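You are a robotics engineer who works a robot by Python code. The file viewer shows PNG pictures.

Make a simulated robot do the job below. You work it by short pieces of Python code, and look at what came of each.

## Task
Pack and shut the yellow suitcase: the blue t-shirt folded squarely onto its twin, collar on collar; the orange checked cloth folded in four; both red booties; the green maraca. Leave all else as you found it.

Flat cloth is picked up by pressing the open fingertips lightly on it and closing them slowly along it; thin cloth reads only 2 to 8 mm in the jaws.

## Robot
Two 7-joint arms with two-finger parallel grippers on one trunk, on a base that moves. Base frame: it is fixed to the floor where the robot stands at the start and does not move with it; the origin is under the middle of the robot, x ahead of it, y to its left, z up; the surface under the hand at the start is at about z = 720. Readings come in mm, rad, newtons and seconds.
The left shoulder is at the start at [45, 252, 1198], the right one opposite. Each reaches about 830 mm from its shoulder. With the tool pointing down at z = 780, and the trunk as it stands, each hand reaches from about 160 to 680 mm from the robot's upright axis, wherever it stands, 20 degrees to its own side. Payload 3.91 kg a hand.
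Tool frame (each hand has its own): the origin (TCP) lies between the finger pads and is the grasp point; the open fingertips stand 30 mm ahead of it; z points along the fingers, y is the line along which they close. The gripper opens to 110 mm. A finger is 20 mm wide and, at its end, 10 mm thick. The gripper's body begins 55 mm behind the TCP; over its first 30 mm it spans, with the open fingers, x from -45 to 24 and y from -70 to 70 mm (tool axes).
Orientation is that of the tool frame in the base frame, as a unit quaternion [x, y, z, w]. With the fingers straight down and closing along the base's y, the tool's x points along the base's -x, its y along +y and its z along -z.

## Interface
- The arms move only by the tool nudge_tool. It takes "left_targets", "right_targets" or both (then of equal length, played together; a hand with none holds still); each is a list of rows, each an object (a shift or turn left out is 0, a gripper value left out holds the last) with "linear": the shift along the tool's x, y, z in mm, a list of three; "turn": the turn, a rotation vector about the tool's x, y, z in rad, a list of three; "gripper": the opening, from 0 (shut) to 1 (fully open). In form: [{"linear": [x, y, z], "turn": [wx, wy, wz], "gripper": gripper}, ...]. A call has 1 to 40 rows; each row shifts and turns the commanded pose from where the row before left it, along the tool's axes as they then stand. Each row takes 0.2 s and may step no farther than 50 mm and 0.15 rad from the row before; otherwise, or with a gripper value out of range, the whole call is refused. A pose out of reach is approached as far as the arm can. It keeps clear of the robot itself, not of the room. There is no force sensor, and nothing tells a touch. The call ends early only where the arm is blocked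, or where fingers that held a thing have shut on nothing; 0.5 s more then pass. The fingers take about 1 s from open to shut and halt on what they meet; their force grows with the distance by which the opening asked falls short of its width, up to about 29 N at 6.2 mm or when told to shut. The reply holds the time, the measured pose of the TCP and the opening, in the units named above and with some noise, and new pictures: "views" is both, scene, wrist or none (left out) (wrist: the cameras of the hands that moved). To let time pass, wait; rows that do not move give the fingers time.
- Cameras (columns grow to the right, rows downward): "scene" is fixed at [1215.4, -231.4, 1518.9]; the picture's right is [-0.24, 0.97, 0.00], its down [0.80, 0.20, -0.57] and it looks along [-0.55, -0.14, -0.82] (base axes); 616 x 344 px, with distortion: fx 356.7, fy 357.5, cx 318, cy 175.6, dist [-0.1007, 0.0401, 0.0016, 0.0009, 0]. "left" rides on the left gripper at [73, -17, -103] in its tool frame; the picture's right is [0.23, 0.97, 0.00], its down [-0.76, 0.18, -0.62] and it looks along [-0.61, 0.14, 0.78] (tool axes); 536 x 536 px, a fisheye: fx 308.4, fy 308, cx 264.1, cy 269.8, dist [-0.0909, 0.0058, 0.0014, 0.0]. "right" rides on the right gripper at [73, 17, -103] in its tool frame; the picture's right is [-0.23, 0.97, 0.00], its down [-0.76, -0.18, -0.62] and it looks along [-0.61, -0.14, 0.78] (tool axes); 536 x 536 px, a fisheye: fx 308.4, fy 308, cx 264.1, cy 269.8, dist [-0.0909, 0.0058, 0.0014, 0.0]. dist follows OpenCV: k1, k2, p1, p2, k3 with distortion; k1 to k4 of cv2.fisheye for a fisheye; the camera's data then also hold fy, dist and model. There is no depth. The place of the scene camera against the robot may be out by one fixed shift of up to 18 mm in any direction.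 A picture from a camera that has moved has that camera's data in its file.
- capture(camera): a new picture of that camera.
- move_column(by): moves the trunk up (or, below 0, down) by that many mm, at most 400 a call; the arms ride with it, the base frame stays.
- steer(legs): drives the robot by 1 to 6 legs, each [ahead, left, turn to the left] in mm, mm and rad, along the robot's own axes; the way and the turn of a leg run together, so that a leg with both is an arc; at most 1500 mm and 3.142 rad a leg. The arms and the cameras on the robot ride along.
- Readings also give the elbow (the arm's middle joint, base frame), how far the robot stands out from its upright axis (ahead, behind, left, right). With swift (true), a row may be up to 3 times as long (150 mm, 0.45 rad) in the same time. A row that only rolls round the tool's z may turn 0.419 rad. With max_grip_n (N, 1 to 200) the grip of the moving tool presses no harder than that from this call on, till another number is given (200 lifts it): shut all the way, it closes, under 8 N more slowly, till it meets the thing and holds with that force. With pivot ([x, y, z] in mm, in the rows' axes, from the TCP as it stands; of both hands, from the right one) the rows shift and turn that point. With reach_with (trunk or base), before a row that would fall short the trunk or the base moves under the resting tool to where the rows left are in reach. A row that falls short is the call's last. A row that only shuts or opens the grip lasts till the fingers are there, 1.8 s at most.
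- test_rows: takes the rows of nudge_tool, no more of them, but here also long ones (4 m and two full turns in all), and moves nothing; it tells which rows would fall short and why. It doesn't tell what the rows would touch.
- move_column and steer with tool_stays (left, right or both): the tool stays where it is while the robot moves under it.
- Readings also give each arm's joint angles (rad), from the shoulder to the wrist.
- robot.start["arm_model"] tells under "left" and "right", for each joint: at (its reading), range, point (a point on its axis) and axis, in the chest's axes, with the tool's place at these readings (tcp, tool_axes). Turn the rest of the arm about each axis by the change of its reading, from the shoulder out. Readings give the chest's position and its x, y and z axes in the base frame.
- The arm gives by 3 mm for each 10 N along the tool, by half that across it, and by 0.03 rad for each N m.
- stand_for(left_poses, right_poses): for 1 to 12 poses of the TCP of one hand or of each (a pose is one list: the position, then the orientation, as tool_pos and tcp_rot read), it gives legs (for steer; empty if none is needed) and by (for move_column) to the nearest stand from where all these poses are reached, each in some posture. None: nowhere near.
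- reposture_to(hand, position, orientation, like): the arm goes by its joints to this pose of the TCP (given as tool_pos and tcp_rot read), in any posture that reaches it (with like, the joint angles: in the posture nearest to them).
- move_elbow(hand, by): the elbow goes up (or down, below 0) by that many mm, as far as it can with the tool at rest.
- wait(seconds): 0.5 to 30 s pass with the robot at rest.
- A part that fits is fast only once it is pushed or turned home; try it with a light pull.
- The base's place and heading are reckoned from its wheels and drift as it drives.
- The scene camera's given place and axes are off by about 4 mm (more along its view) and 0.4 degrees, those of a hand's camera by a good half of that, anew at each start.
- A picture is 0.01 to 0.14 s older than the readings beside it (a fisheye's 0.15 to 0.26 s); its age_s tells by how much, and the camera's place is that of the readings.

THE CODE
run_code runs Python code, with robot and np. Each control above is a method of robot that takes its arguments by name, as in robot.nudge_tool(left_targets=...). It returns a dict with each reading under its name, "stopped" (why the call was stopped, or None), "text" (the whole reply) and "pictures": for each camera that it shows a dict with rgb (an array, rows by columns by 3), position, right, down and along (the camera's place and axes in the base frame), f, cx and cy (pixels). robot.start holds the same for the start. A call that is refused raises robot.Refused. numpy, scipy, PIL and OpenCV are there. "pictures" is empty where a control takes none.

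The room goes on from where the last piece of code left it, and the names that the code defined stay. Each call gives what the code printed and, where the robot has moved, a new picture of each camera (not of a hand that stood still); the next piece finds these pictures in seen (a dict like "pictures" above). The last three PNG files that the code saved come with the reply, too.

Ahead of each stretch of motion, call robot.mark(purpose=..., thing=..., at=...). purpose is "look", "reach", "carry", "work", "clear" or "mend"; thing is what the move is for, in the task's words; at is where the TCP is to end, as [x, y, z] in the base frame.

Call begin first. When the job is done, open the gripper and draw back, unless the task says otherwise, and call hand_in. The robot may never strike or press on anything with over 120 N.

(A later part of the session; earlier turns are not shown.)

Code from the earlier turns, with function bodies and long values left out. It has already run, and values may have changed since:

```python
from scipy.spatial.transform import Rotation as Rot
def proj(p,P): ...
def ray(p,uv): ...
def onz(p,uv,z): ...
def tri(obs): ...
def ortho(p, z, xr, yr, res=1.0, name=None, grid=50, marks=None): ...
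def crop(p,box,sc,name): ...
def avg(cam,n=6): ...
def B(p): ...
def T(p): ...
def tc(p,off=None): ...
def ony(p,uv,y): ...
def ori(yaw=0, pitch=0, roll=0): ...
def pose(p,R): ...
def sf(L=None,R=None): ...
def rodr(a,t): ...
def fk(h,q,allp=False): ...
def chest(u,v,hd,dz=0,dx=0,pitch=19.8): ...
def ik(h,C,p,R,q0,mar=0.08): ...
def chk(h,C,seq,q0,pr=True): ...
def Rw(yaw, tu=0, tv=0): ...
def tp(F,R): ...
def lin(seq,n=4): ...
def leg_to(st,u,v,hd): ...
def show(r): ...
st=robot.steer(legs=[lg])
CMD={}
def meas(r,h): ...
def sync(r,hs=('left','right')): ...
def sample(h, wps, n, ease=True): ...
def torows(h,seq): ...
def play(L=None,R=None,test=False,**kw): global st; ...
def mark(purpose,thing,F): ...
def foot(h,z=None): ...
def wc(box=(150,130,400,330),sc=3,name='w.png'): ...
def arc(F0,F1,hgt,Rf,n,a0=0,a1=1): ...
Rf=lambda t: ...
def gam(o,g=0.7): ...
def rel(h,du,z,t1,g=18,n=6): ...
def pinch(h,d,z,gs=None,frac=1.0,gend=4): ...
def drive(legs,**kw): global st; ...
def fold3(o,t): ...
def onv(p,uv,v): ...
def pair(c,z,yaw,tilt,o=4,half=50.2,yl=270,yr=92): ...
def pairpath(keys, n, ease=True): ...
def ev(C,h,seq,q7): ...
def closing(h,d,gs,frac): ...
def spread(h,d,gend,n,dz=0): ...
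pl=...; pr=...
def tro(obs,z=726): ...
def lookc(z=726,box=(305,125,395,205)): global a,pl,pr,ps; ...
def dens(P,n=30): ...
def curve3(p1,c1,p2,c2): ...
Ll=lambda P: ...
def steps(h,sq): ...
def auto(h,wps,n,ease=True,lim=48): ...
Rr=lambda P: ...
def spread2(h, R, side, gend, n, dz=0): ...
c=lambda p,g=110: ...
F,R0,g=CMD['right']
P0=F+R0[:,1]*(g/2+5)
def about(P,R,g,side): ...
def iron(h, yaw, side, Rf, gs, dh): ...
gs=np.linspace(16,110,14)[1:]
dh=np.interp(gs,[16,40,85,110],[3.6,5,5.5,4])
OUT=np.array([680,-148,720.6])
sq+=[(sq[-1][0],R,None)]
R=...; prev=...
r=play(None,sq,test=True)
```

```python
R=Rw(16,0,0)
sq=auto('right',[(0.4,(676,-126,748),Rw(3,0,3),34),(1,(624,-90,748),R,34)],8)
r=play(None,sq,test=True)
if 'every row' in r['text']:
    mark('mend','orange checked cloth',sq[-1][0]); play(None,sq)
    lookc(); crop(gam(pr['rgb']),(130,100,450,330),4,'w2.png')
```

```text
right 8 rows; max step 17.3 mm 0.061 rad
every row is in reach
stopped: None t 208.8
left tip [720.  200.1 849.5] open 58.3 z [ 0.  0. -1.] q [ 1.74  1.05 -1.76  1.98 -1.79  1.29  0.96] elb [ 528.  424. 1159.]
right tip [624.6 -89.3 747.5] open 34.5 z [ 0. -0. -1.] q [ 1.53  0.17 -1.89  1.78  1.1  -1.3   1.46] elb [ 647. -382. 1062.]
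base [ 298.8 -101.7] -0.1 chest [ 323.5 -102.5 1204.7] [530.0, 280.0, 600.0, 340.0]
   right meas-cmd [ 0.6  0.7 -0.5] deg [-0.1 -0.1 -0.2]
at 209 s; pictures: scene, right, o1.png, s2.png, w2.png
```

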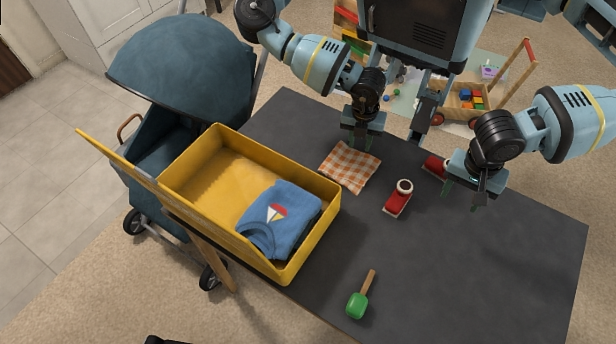

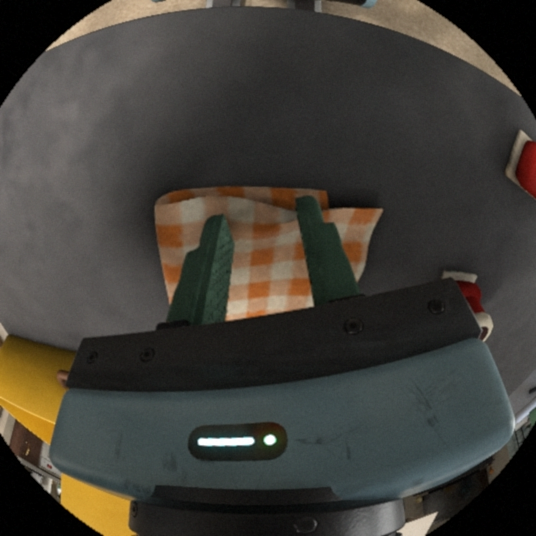

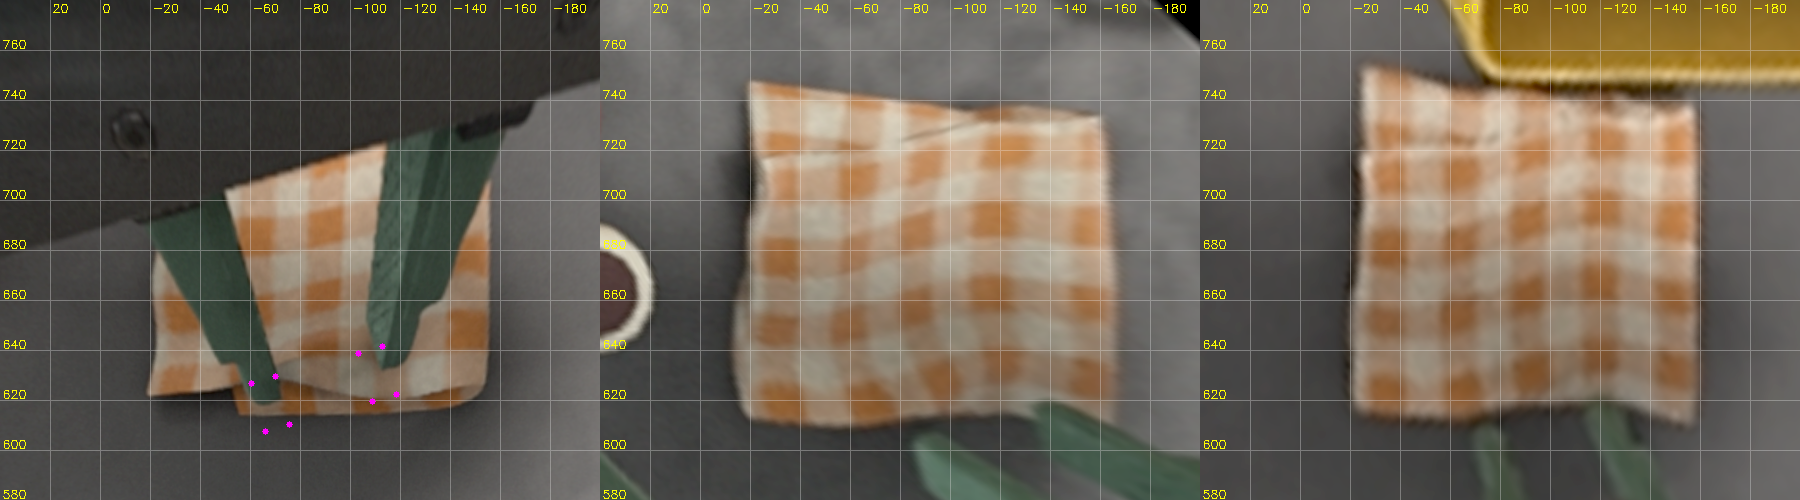

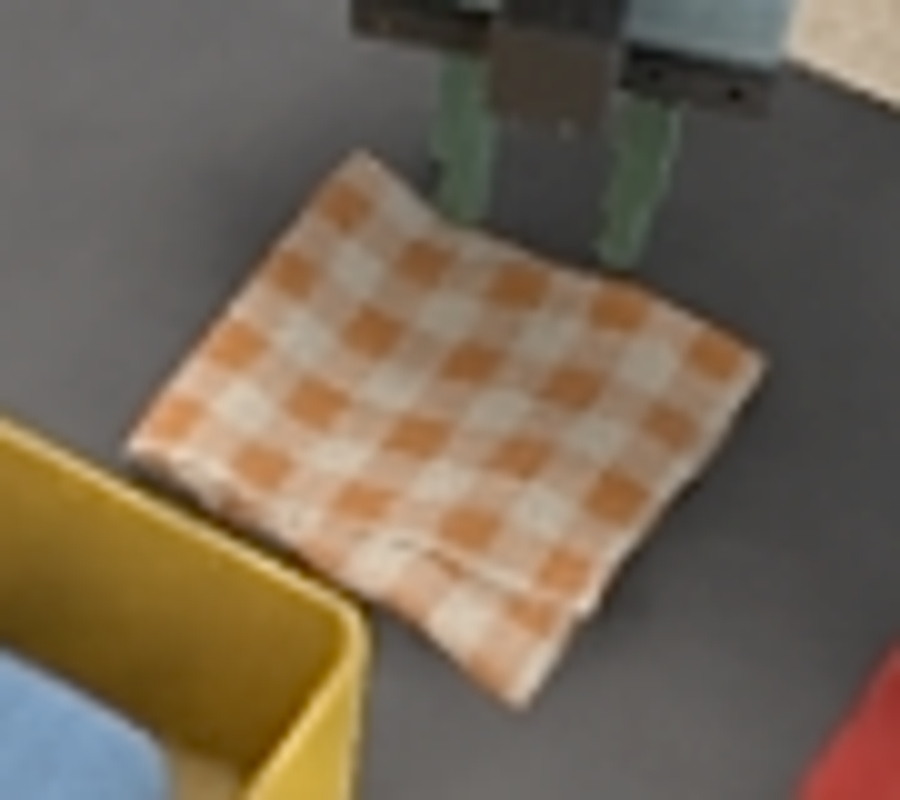

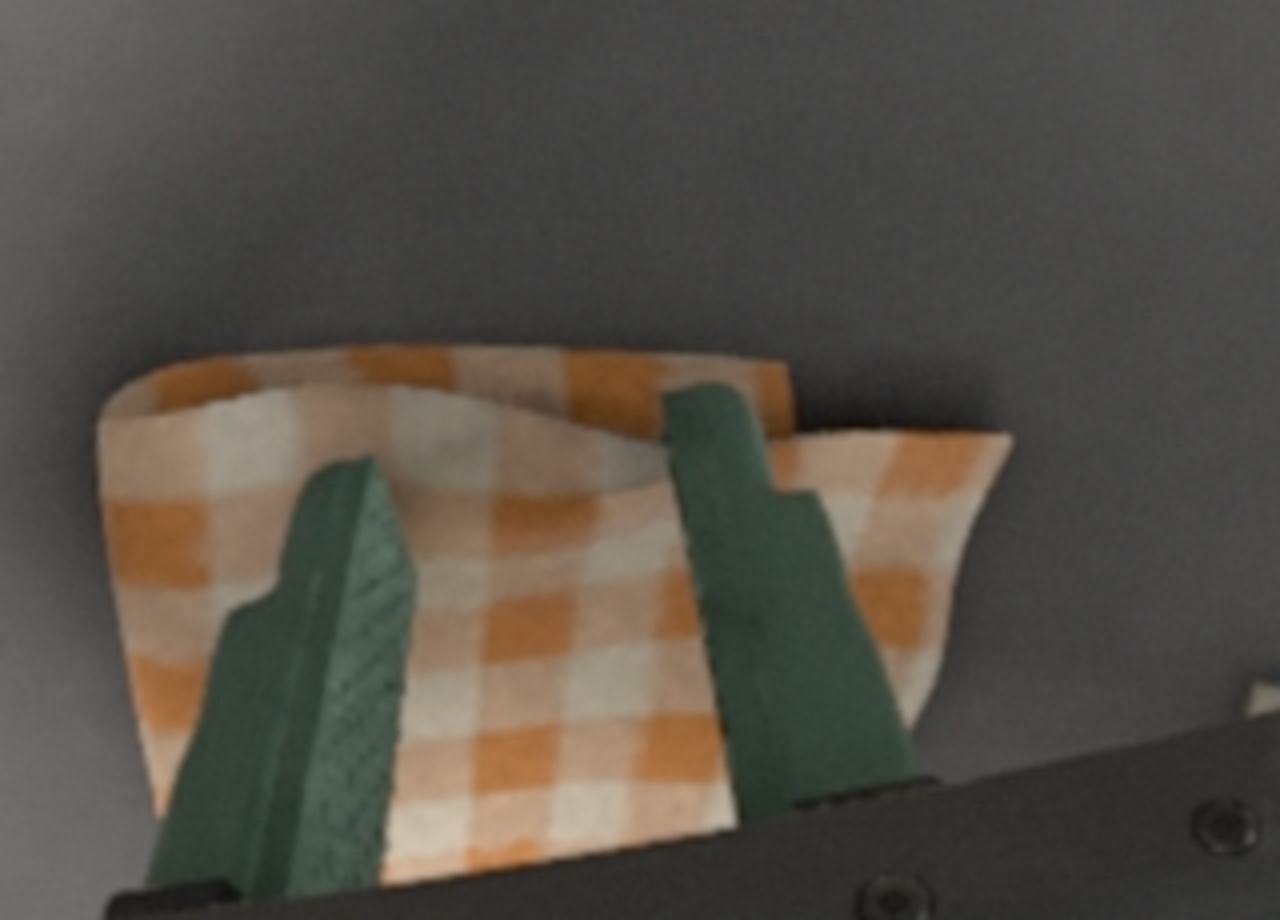

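```python
def RR(g,du=12.,dh=2.0):
    D=g+10; yaw=np.degrees(np.arcsin(du/D)); t=-np.degrees(np.arcsin(dh/D))
    R=Rw(yaw,0,0); ax=np.array([np.cos(np.radians(yaw)),np.sin(np.radians(yaw)),0])
    return Rot.from_rotvec(ax*np.radians(t)).as_matrix()@R
R=RR(34); PIN=np.array([613.,-70,719.4])
sq=[(about([610,-69,738],R,34,1),R,None),(about([608,-69,729],R,34,1),R,None),(about([613,-70,727.5],R,34,1),R,None),(about([613,-70,722],R,34,1),R,None),(about(PIN,R,34,1),R,None),(about(PIN,R,34,1),R,None)]
prev=None
for gi in [38,42,46,50,50]:
    R=RR(gi); sq.append((about(PIN,R,gi,1),R,prev)); prev=gi
print(about(PIN,R,50,1)-R[:,1]*30)
r=play(None,sq,test=True)
if 'every row' in r['text']:
    mark('mend','orange checked cloth',sq[-1][0]); play(None,sq)
    lookc(); crop(gam(pr['rgb']),(130,100,450,330),4,'w2.png')
```

```text
[ 625.  -128.8  721.4]
right 11 rows; max step 12.4 mm 0.046 rad
every row is in reach
stopped: None t 211.1
left tip [719.6 200.  849.4] open 58.3 z [ 0.  0. -1.] q [ 1.74  1.05 -1.76  1.98 -1.79  1.29  0.96] elb [ 528.  424. 1159.]
right tip [619.3 -96.7 723. ] open 50.2 z [ 0.01 -0.02 -1.  ] q [ 1.49  0.17 -1.92  1.75  1.04 -1.29  1.54] elb [ 641. -381. 1049.]
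base [ 298.8 -101.7] -0.1 chest [ 323.3 -102.6 1204.2] [520.0, 280.0, 600.0, 340.0]
   right meas-cmd [0.3 2.7 2.6] deg [ 0.7 -0.4  0. ]
at 211 s; pictures: scene, right, o1.png, s2.png, w2.png
```

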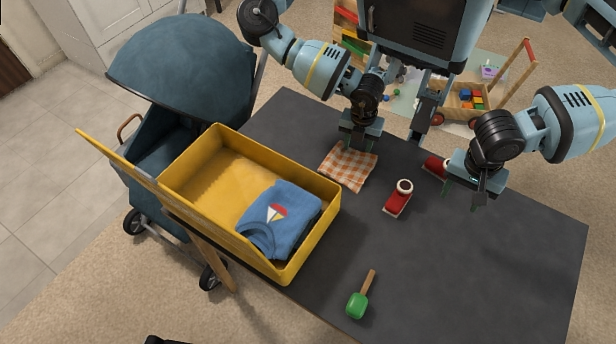

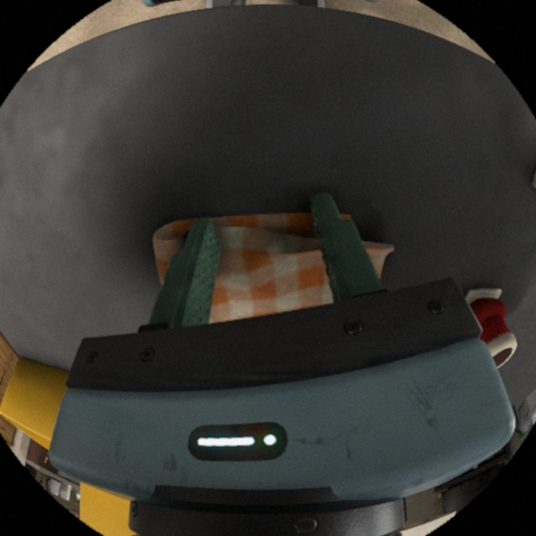

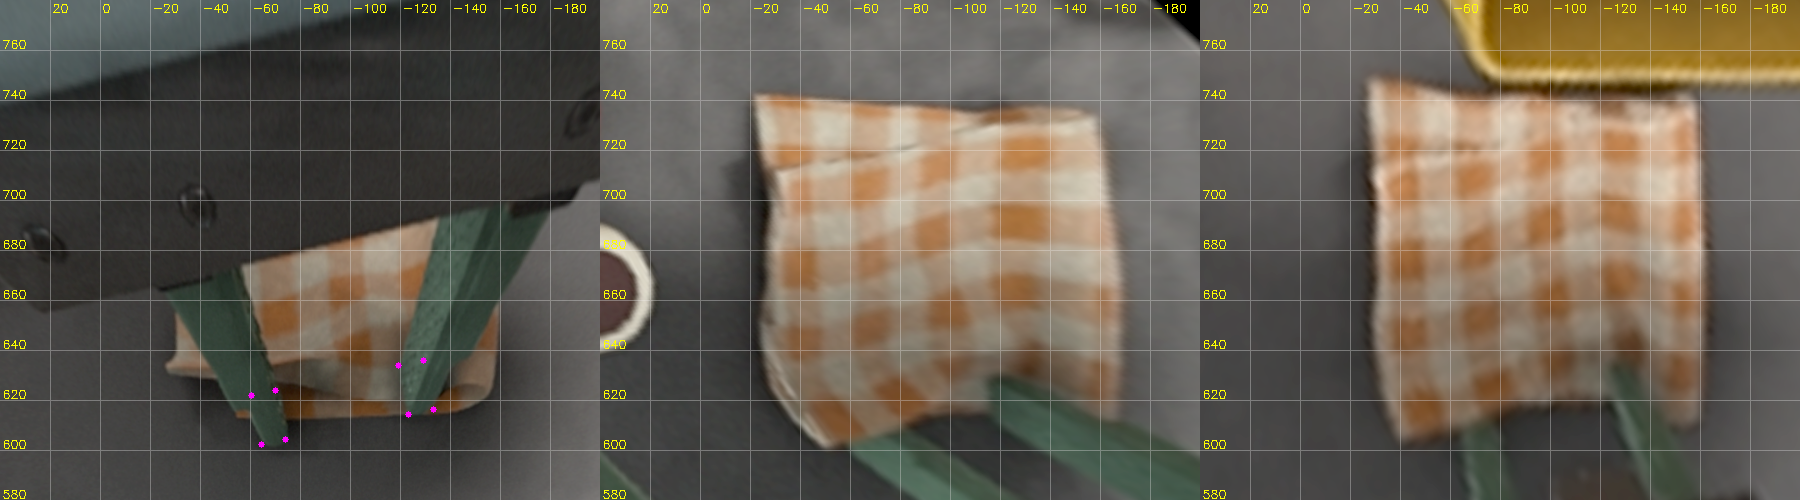

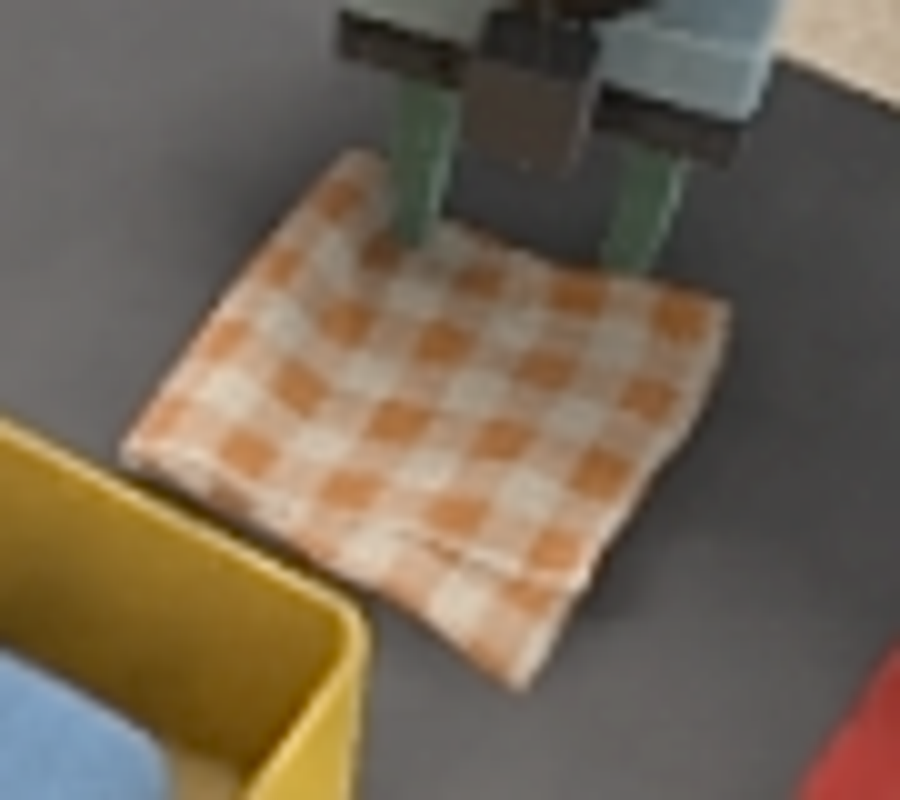

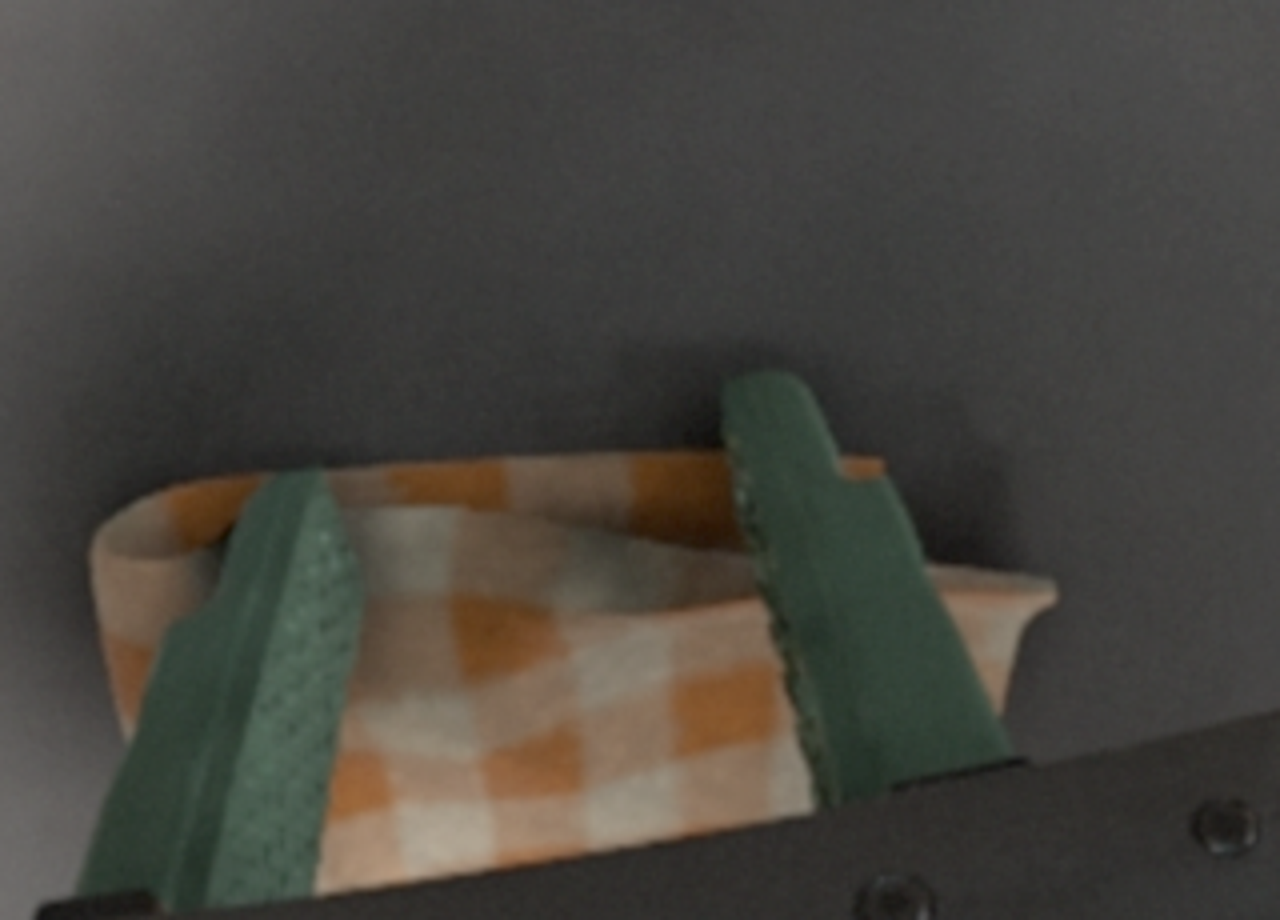

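```python
sq=[];prev=None
for gi in [54,58,62,66,70,74,74]:
    R=RR(gi,13,2.5); sq.append((about(PIN,R,gi,1),R,prev)); prev=gi
play(None,sq)
lookc(); crop(gam(pr['rgb']),(110,130,430,330),4,'w2.png')
```

```text
stopped: None t 212.7
left tip [719.8 200.2 849.5] open 58.3 z [ 0.  0. -1.] q [ 1.74  1.05 -1.76  1.98 -1.79  1.29  0.96] elb [ 528.  424. 1159.]
right tip [ 620.3 -108.9  722.9] open 73.9 z [ 0.01 -0.02 -1.  ] q [ 1.48  0.21 -1.92  1.78  1.04 -1.29  1.57] elb [ 639. -395. 1049.]
base [ 298.8 -101.7] -0.1 chest [ 323.4 -102.5 1204.2] [520.0, 280.0, 600.0, 350.0]
   right meas-cmd [0.8 2.6 2.3] deg [ 0.7 -0.1  0.1]
at 213 s; pictures: scene, right, o1.png, s2.png, w2.png
```

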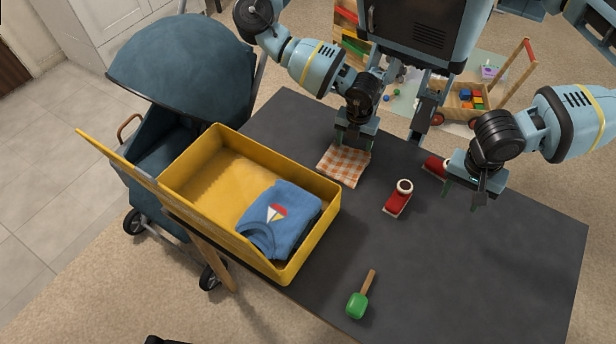

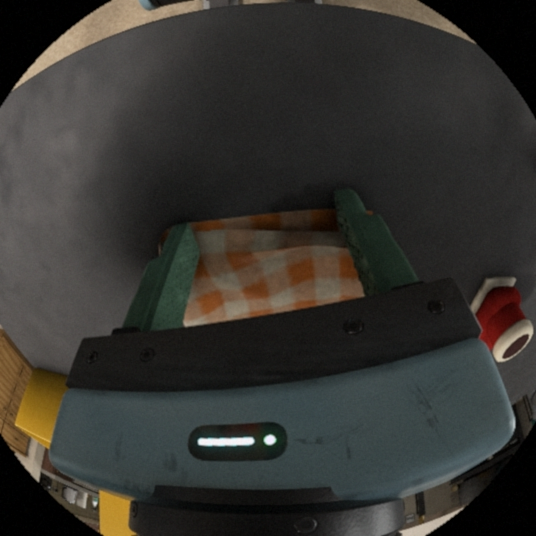

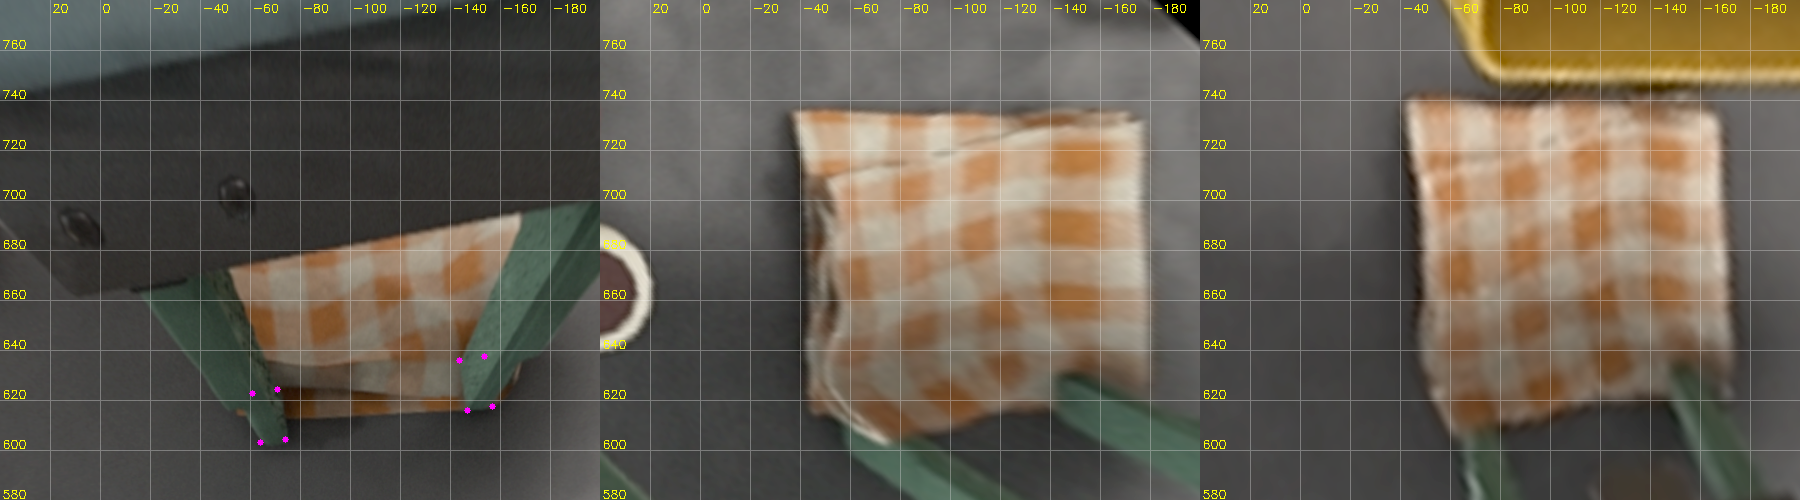

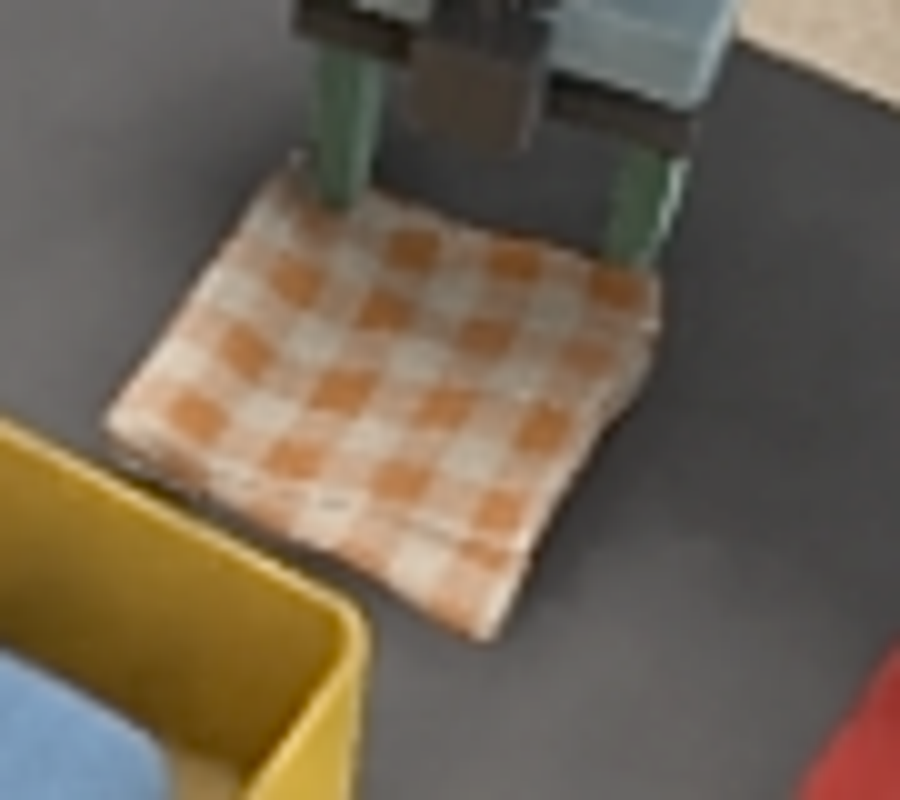

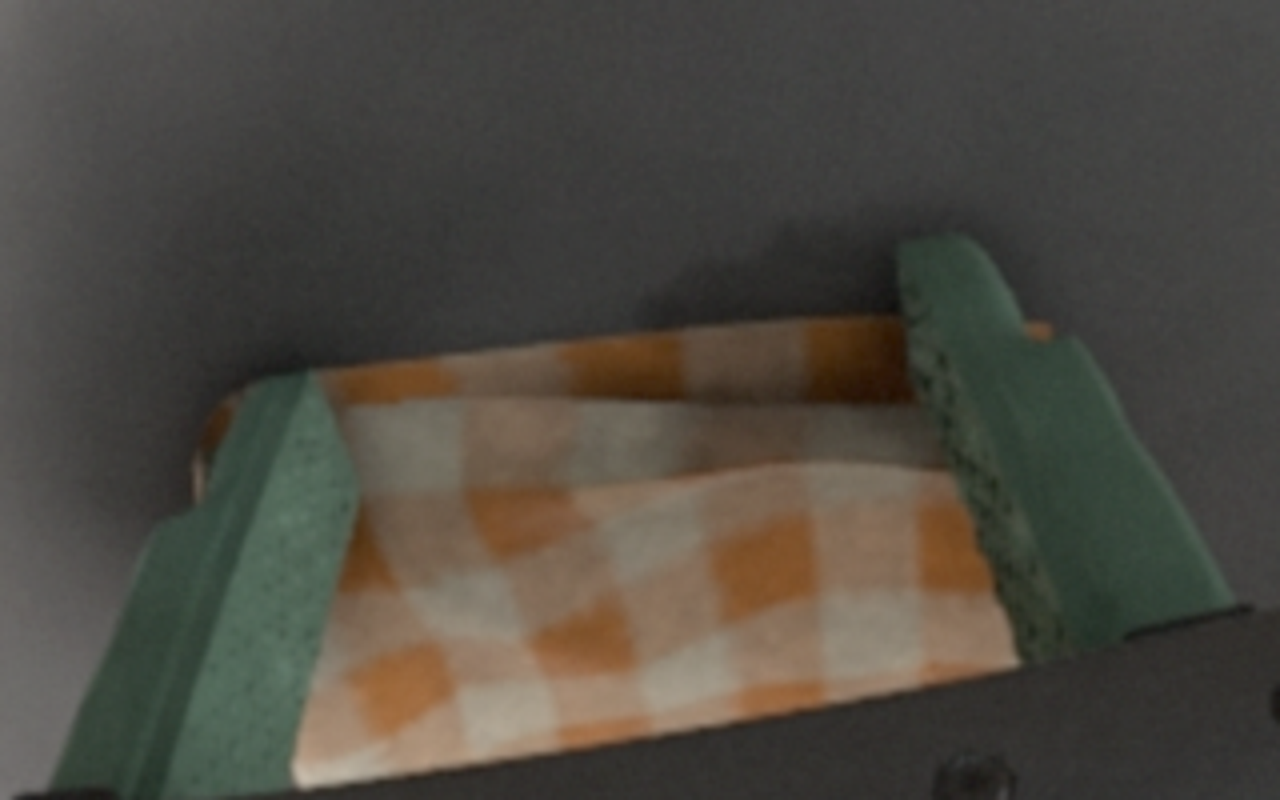

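```python
F,R0,g=CMD['right']
sq=auto('right',[(0.15,F+[-1,0,10],R0,None),(0.42,F+[-3,-4,42],Rw(8,0,0),70),(1,(678,-155,755),Rw(0,0,2),44)],10)
r=play(None,sq,test=True)
if 'every row' in r['text']:
    mark('reach','orange checked cloth',sq[-1][0]); play(None,sq)
    lookc(); crop(gam(pl['rgb']),(420,190,536,320),8,'w2.png')
```

```text
right 10 rows; max step 17.2 mm 0.032 rad
every row is in reach
stopped: None t 215.3
left tip [719.8 200.3 849.4] open 58.3 z [ 0.  0. -1.] q [ 1.74  1.05 -1.76  1.98 -1.79  1.3   0.96] elb [ 528.  424. 1159.]
right tip [ 679.2 -154.9  754.2] open 43.5 z [ 0.    0.04 -1.  ] q [ 1.56  0.38 -1.84  1.8   1.14 -1.23  1.53] elb [ 640. -451. 1077.]
base [ 298.8 -101.7] -0.1 chest [ 323.7 -102.3 1204. ] [520.0, 280.0, 600.0, 410.0]
   right meas-cmd [ 1.2  0.1 -0.8] deg [ 0.1 -0.1 -0.2]
at 215 s; pictures: scene, right, o1.png, s2.png, w2.png
```

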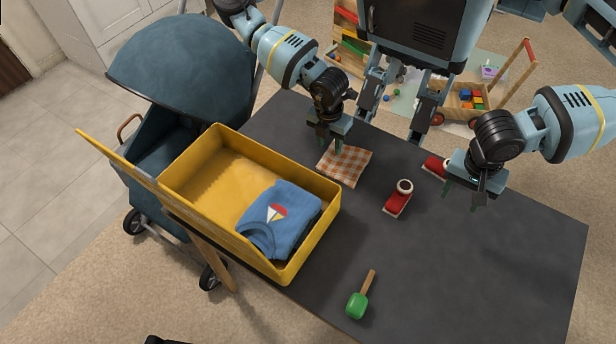

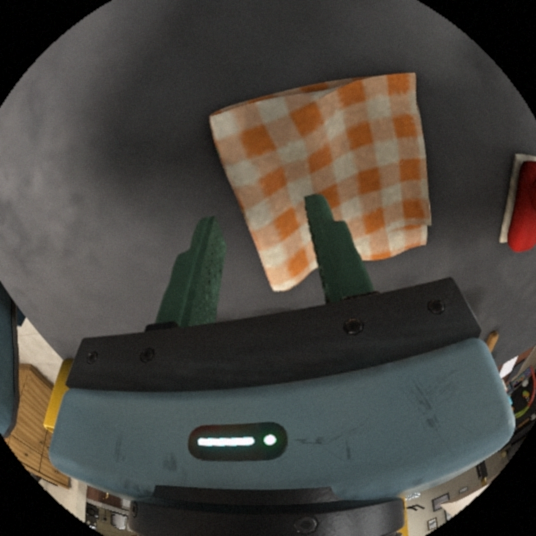

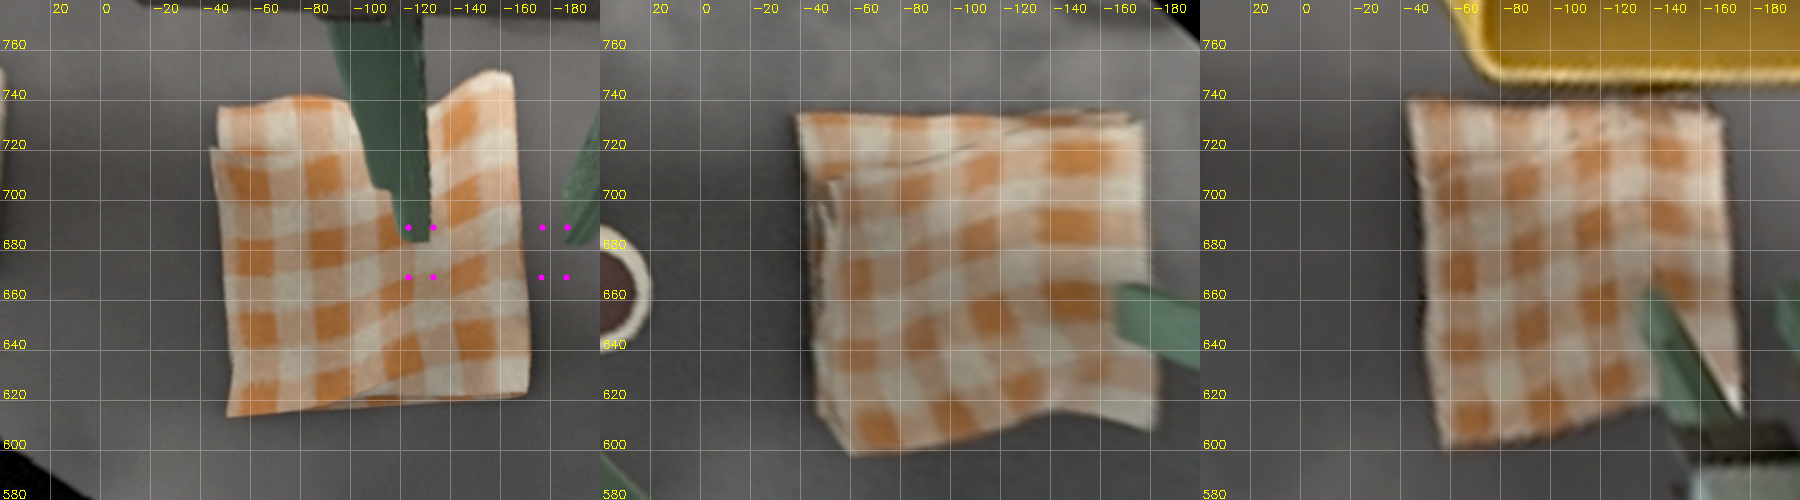

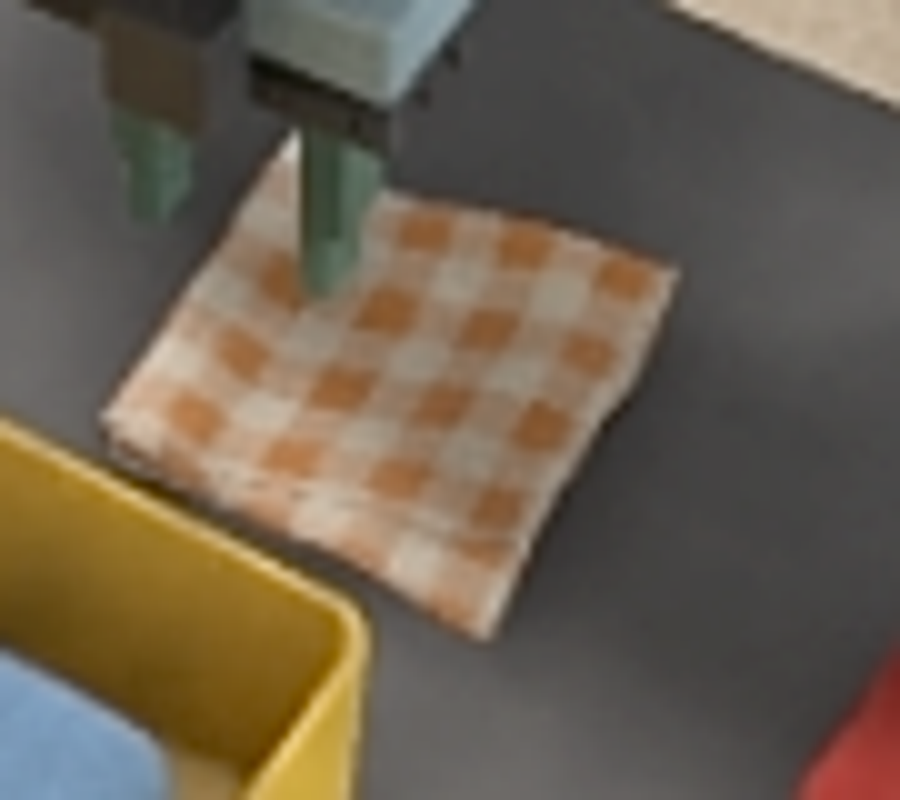

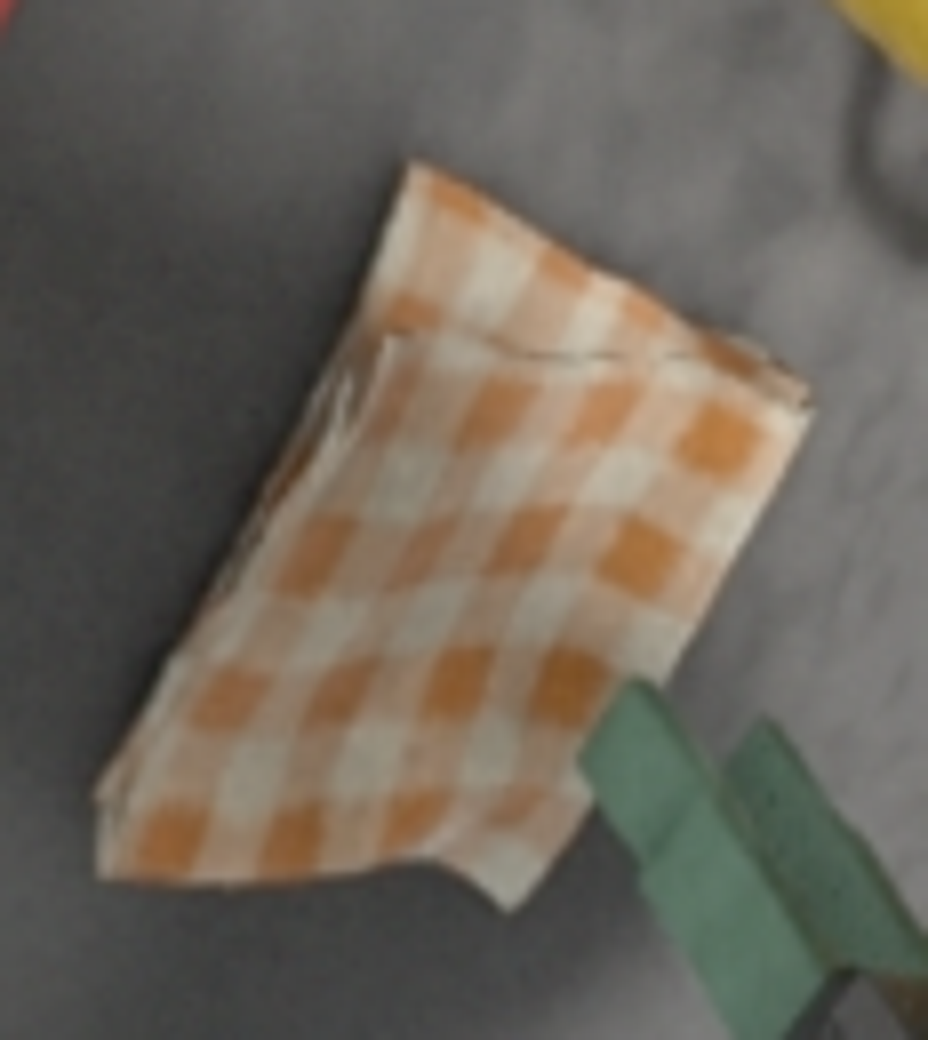

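```python
R=Rw(3,0,2.8); OUT=np.array([678.,-178.5,719.2])
sq=auto('right',[(1,about(OUT,R,40,-1),R,40)],4)
sq+=[(sq[-1][0],R,None)]
prev=None
for gi in [36,32,28,24,20,16,13,0,0,0]:
    sq.append((about(OUT,R,max(gi,6),-1),R,prev)); prev=gi
r=play(None,sq,test=True)
if 'every row' in r['text']:
    mark('reach','orange checked cloth',sq[-1][0]); play(None,sq)
    print(st["right joints allow a turn about the tool's z of"])
    lookc(); crop(gam(pl['rgb']),(420,190,536,320),8,'w2.png')
```

```text
right 15 rows; max step 10.5 mm 0.016 rad
every row is in reach
stopped: None t 218.6
left tip [719.6 200.4 849.4] open 58.3 z [ 0.  0. -1.] q [ 1.74  1.05 -1.76  1.98 -1.79  1.29  0.96] elb [ 528.  424. 1159.]
right tip [ 678.6 -167.9  723.2] open 11.6 z [ 0.    0.06 -1.  ] q [ 1.5   0.41 -1.87  1.76  1.09 -1.16  1.43] elb [ 630. -461. 1062.]
base [ 298.8 -101.7] -0.1 chest [ 323.2 -102.2 1204.1] [520.0, 280.0, 600.0, 430.0]
   right meas-cmd [1.  2.6 3.6] deg [ 0.7 -0.   0.3]
[2.618, -4.712]
at 219 s; pictures: scene, right, o1.png, s2.png, w2.png
```

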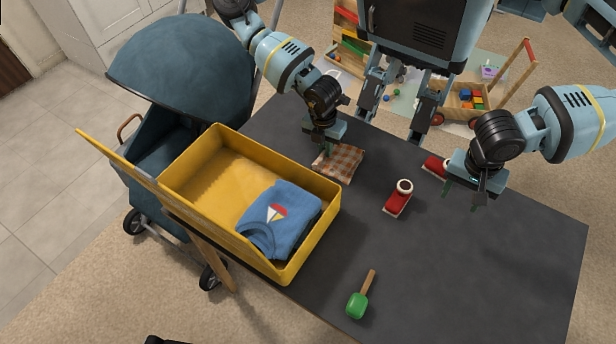

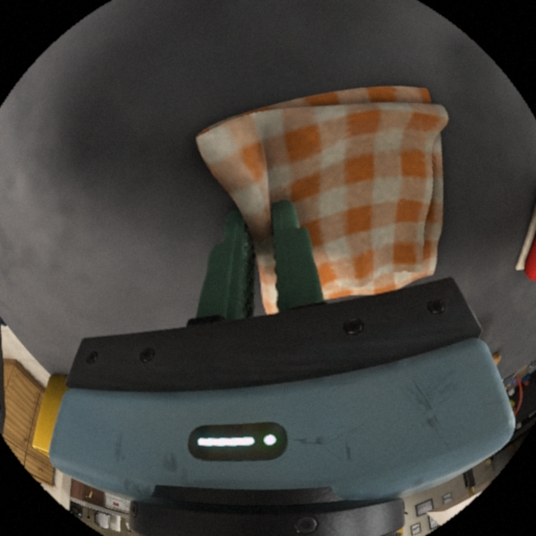

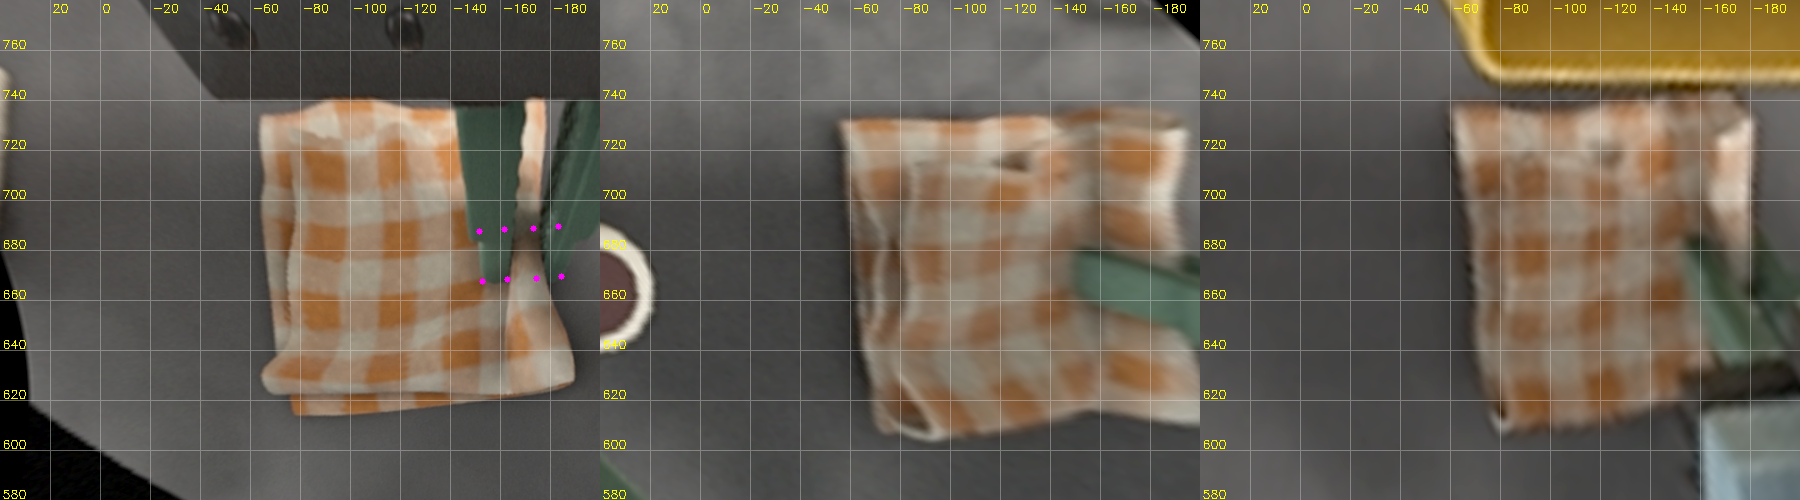

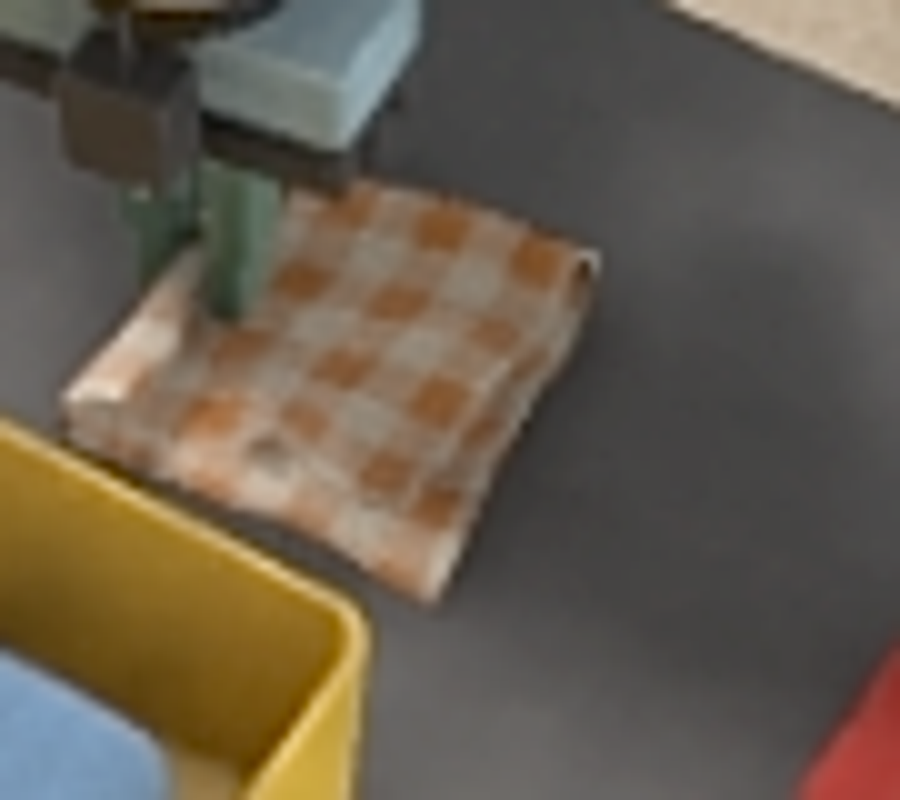

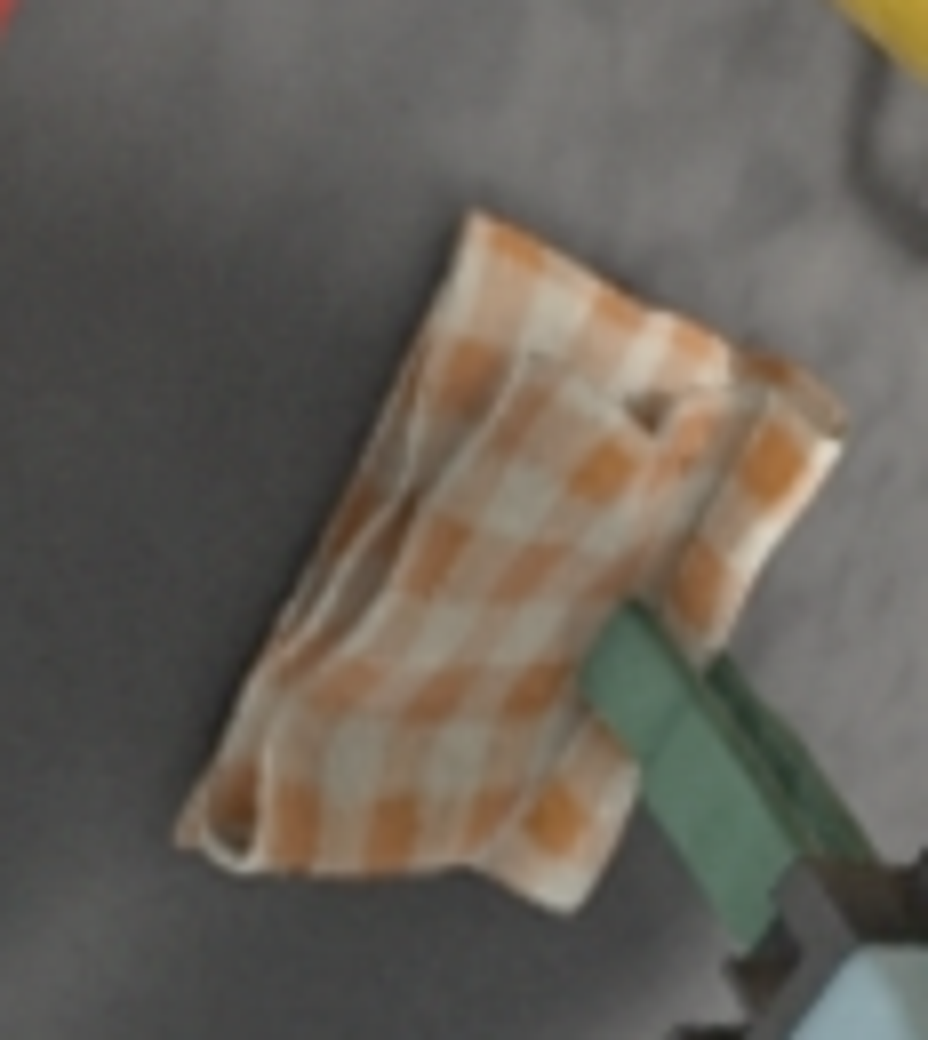

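```python
F,R0,g=CMD['right']
sq=[(F+[0,1,4],R0,None),(F+[0,2,8],R0,None),(F+[0,3,14],R0,None)]
save=CMD['right']; CMD['right']=[sq[-1][0],R0,0]
sq+=auto('right',[(0.5,(680,-150,800),Rw(0,0,8),None),(1,(690,-160,865),Rw(-10,3,10),None)],8,ease=False)
CMD['right']=save
r=play(None,sq,test=True)
if 'every row' in r['text']:
    mark('carry','orange checked cloth',sq[-1][0]); play(None,sq)
    a=avg('scene',4); pl=tc(avg('left',3),(0,0,0)); pr=tc(avg('right',3),(0,0,0))
    crop(gam(a['rgb']),(285,85,395,195),8,'s2.png'); crop(gam(pl['rgb']),(380,160,536,360),5,'w2.png')
```

```text
right 11 rows; max step 17.9 mm 0.044 rad
every row is in reach
stopped: None t 221.3
left tip [720.  200.1 849.4] open 58.3 z [ 0.  0. -1.] q [ 1.74  1.05 -1.76  1.98 -1.79  1.29  0.96] elb [ 528.  424. 1159.]
right tip [ 690.5 -159.5  863.8] open 11.0 z [ 0.05  0.17 -0.98] q [ 1.68  0.54 -1.68  2.03  1.24 -1.28  1.7 ] elb [ 635. -500. 1124.]
base [ 298.8 -101.7] -0.1 chest [ 323.6 -102.5 1204.5] [530.0, 280.0, 600.0, 460.0]
   right meas-cmd [ 0.5  0.5 -1.2] deg [-0.   0.1  0.1]
at 222 s; pictures: scene, right, s2.png, w2.png
```

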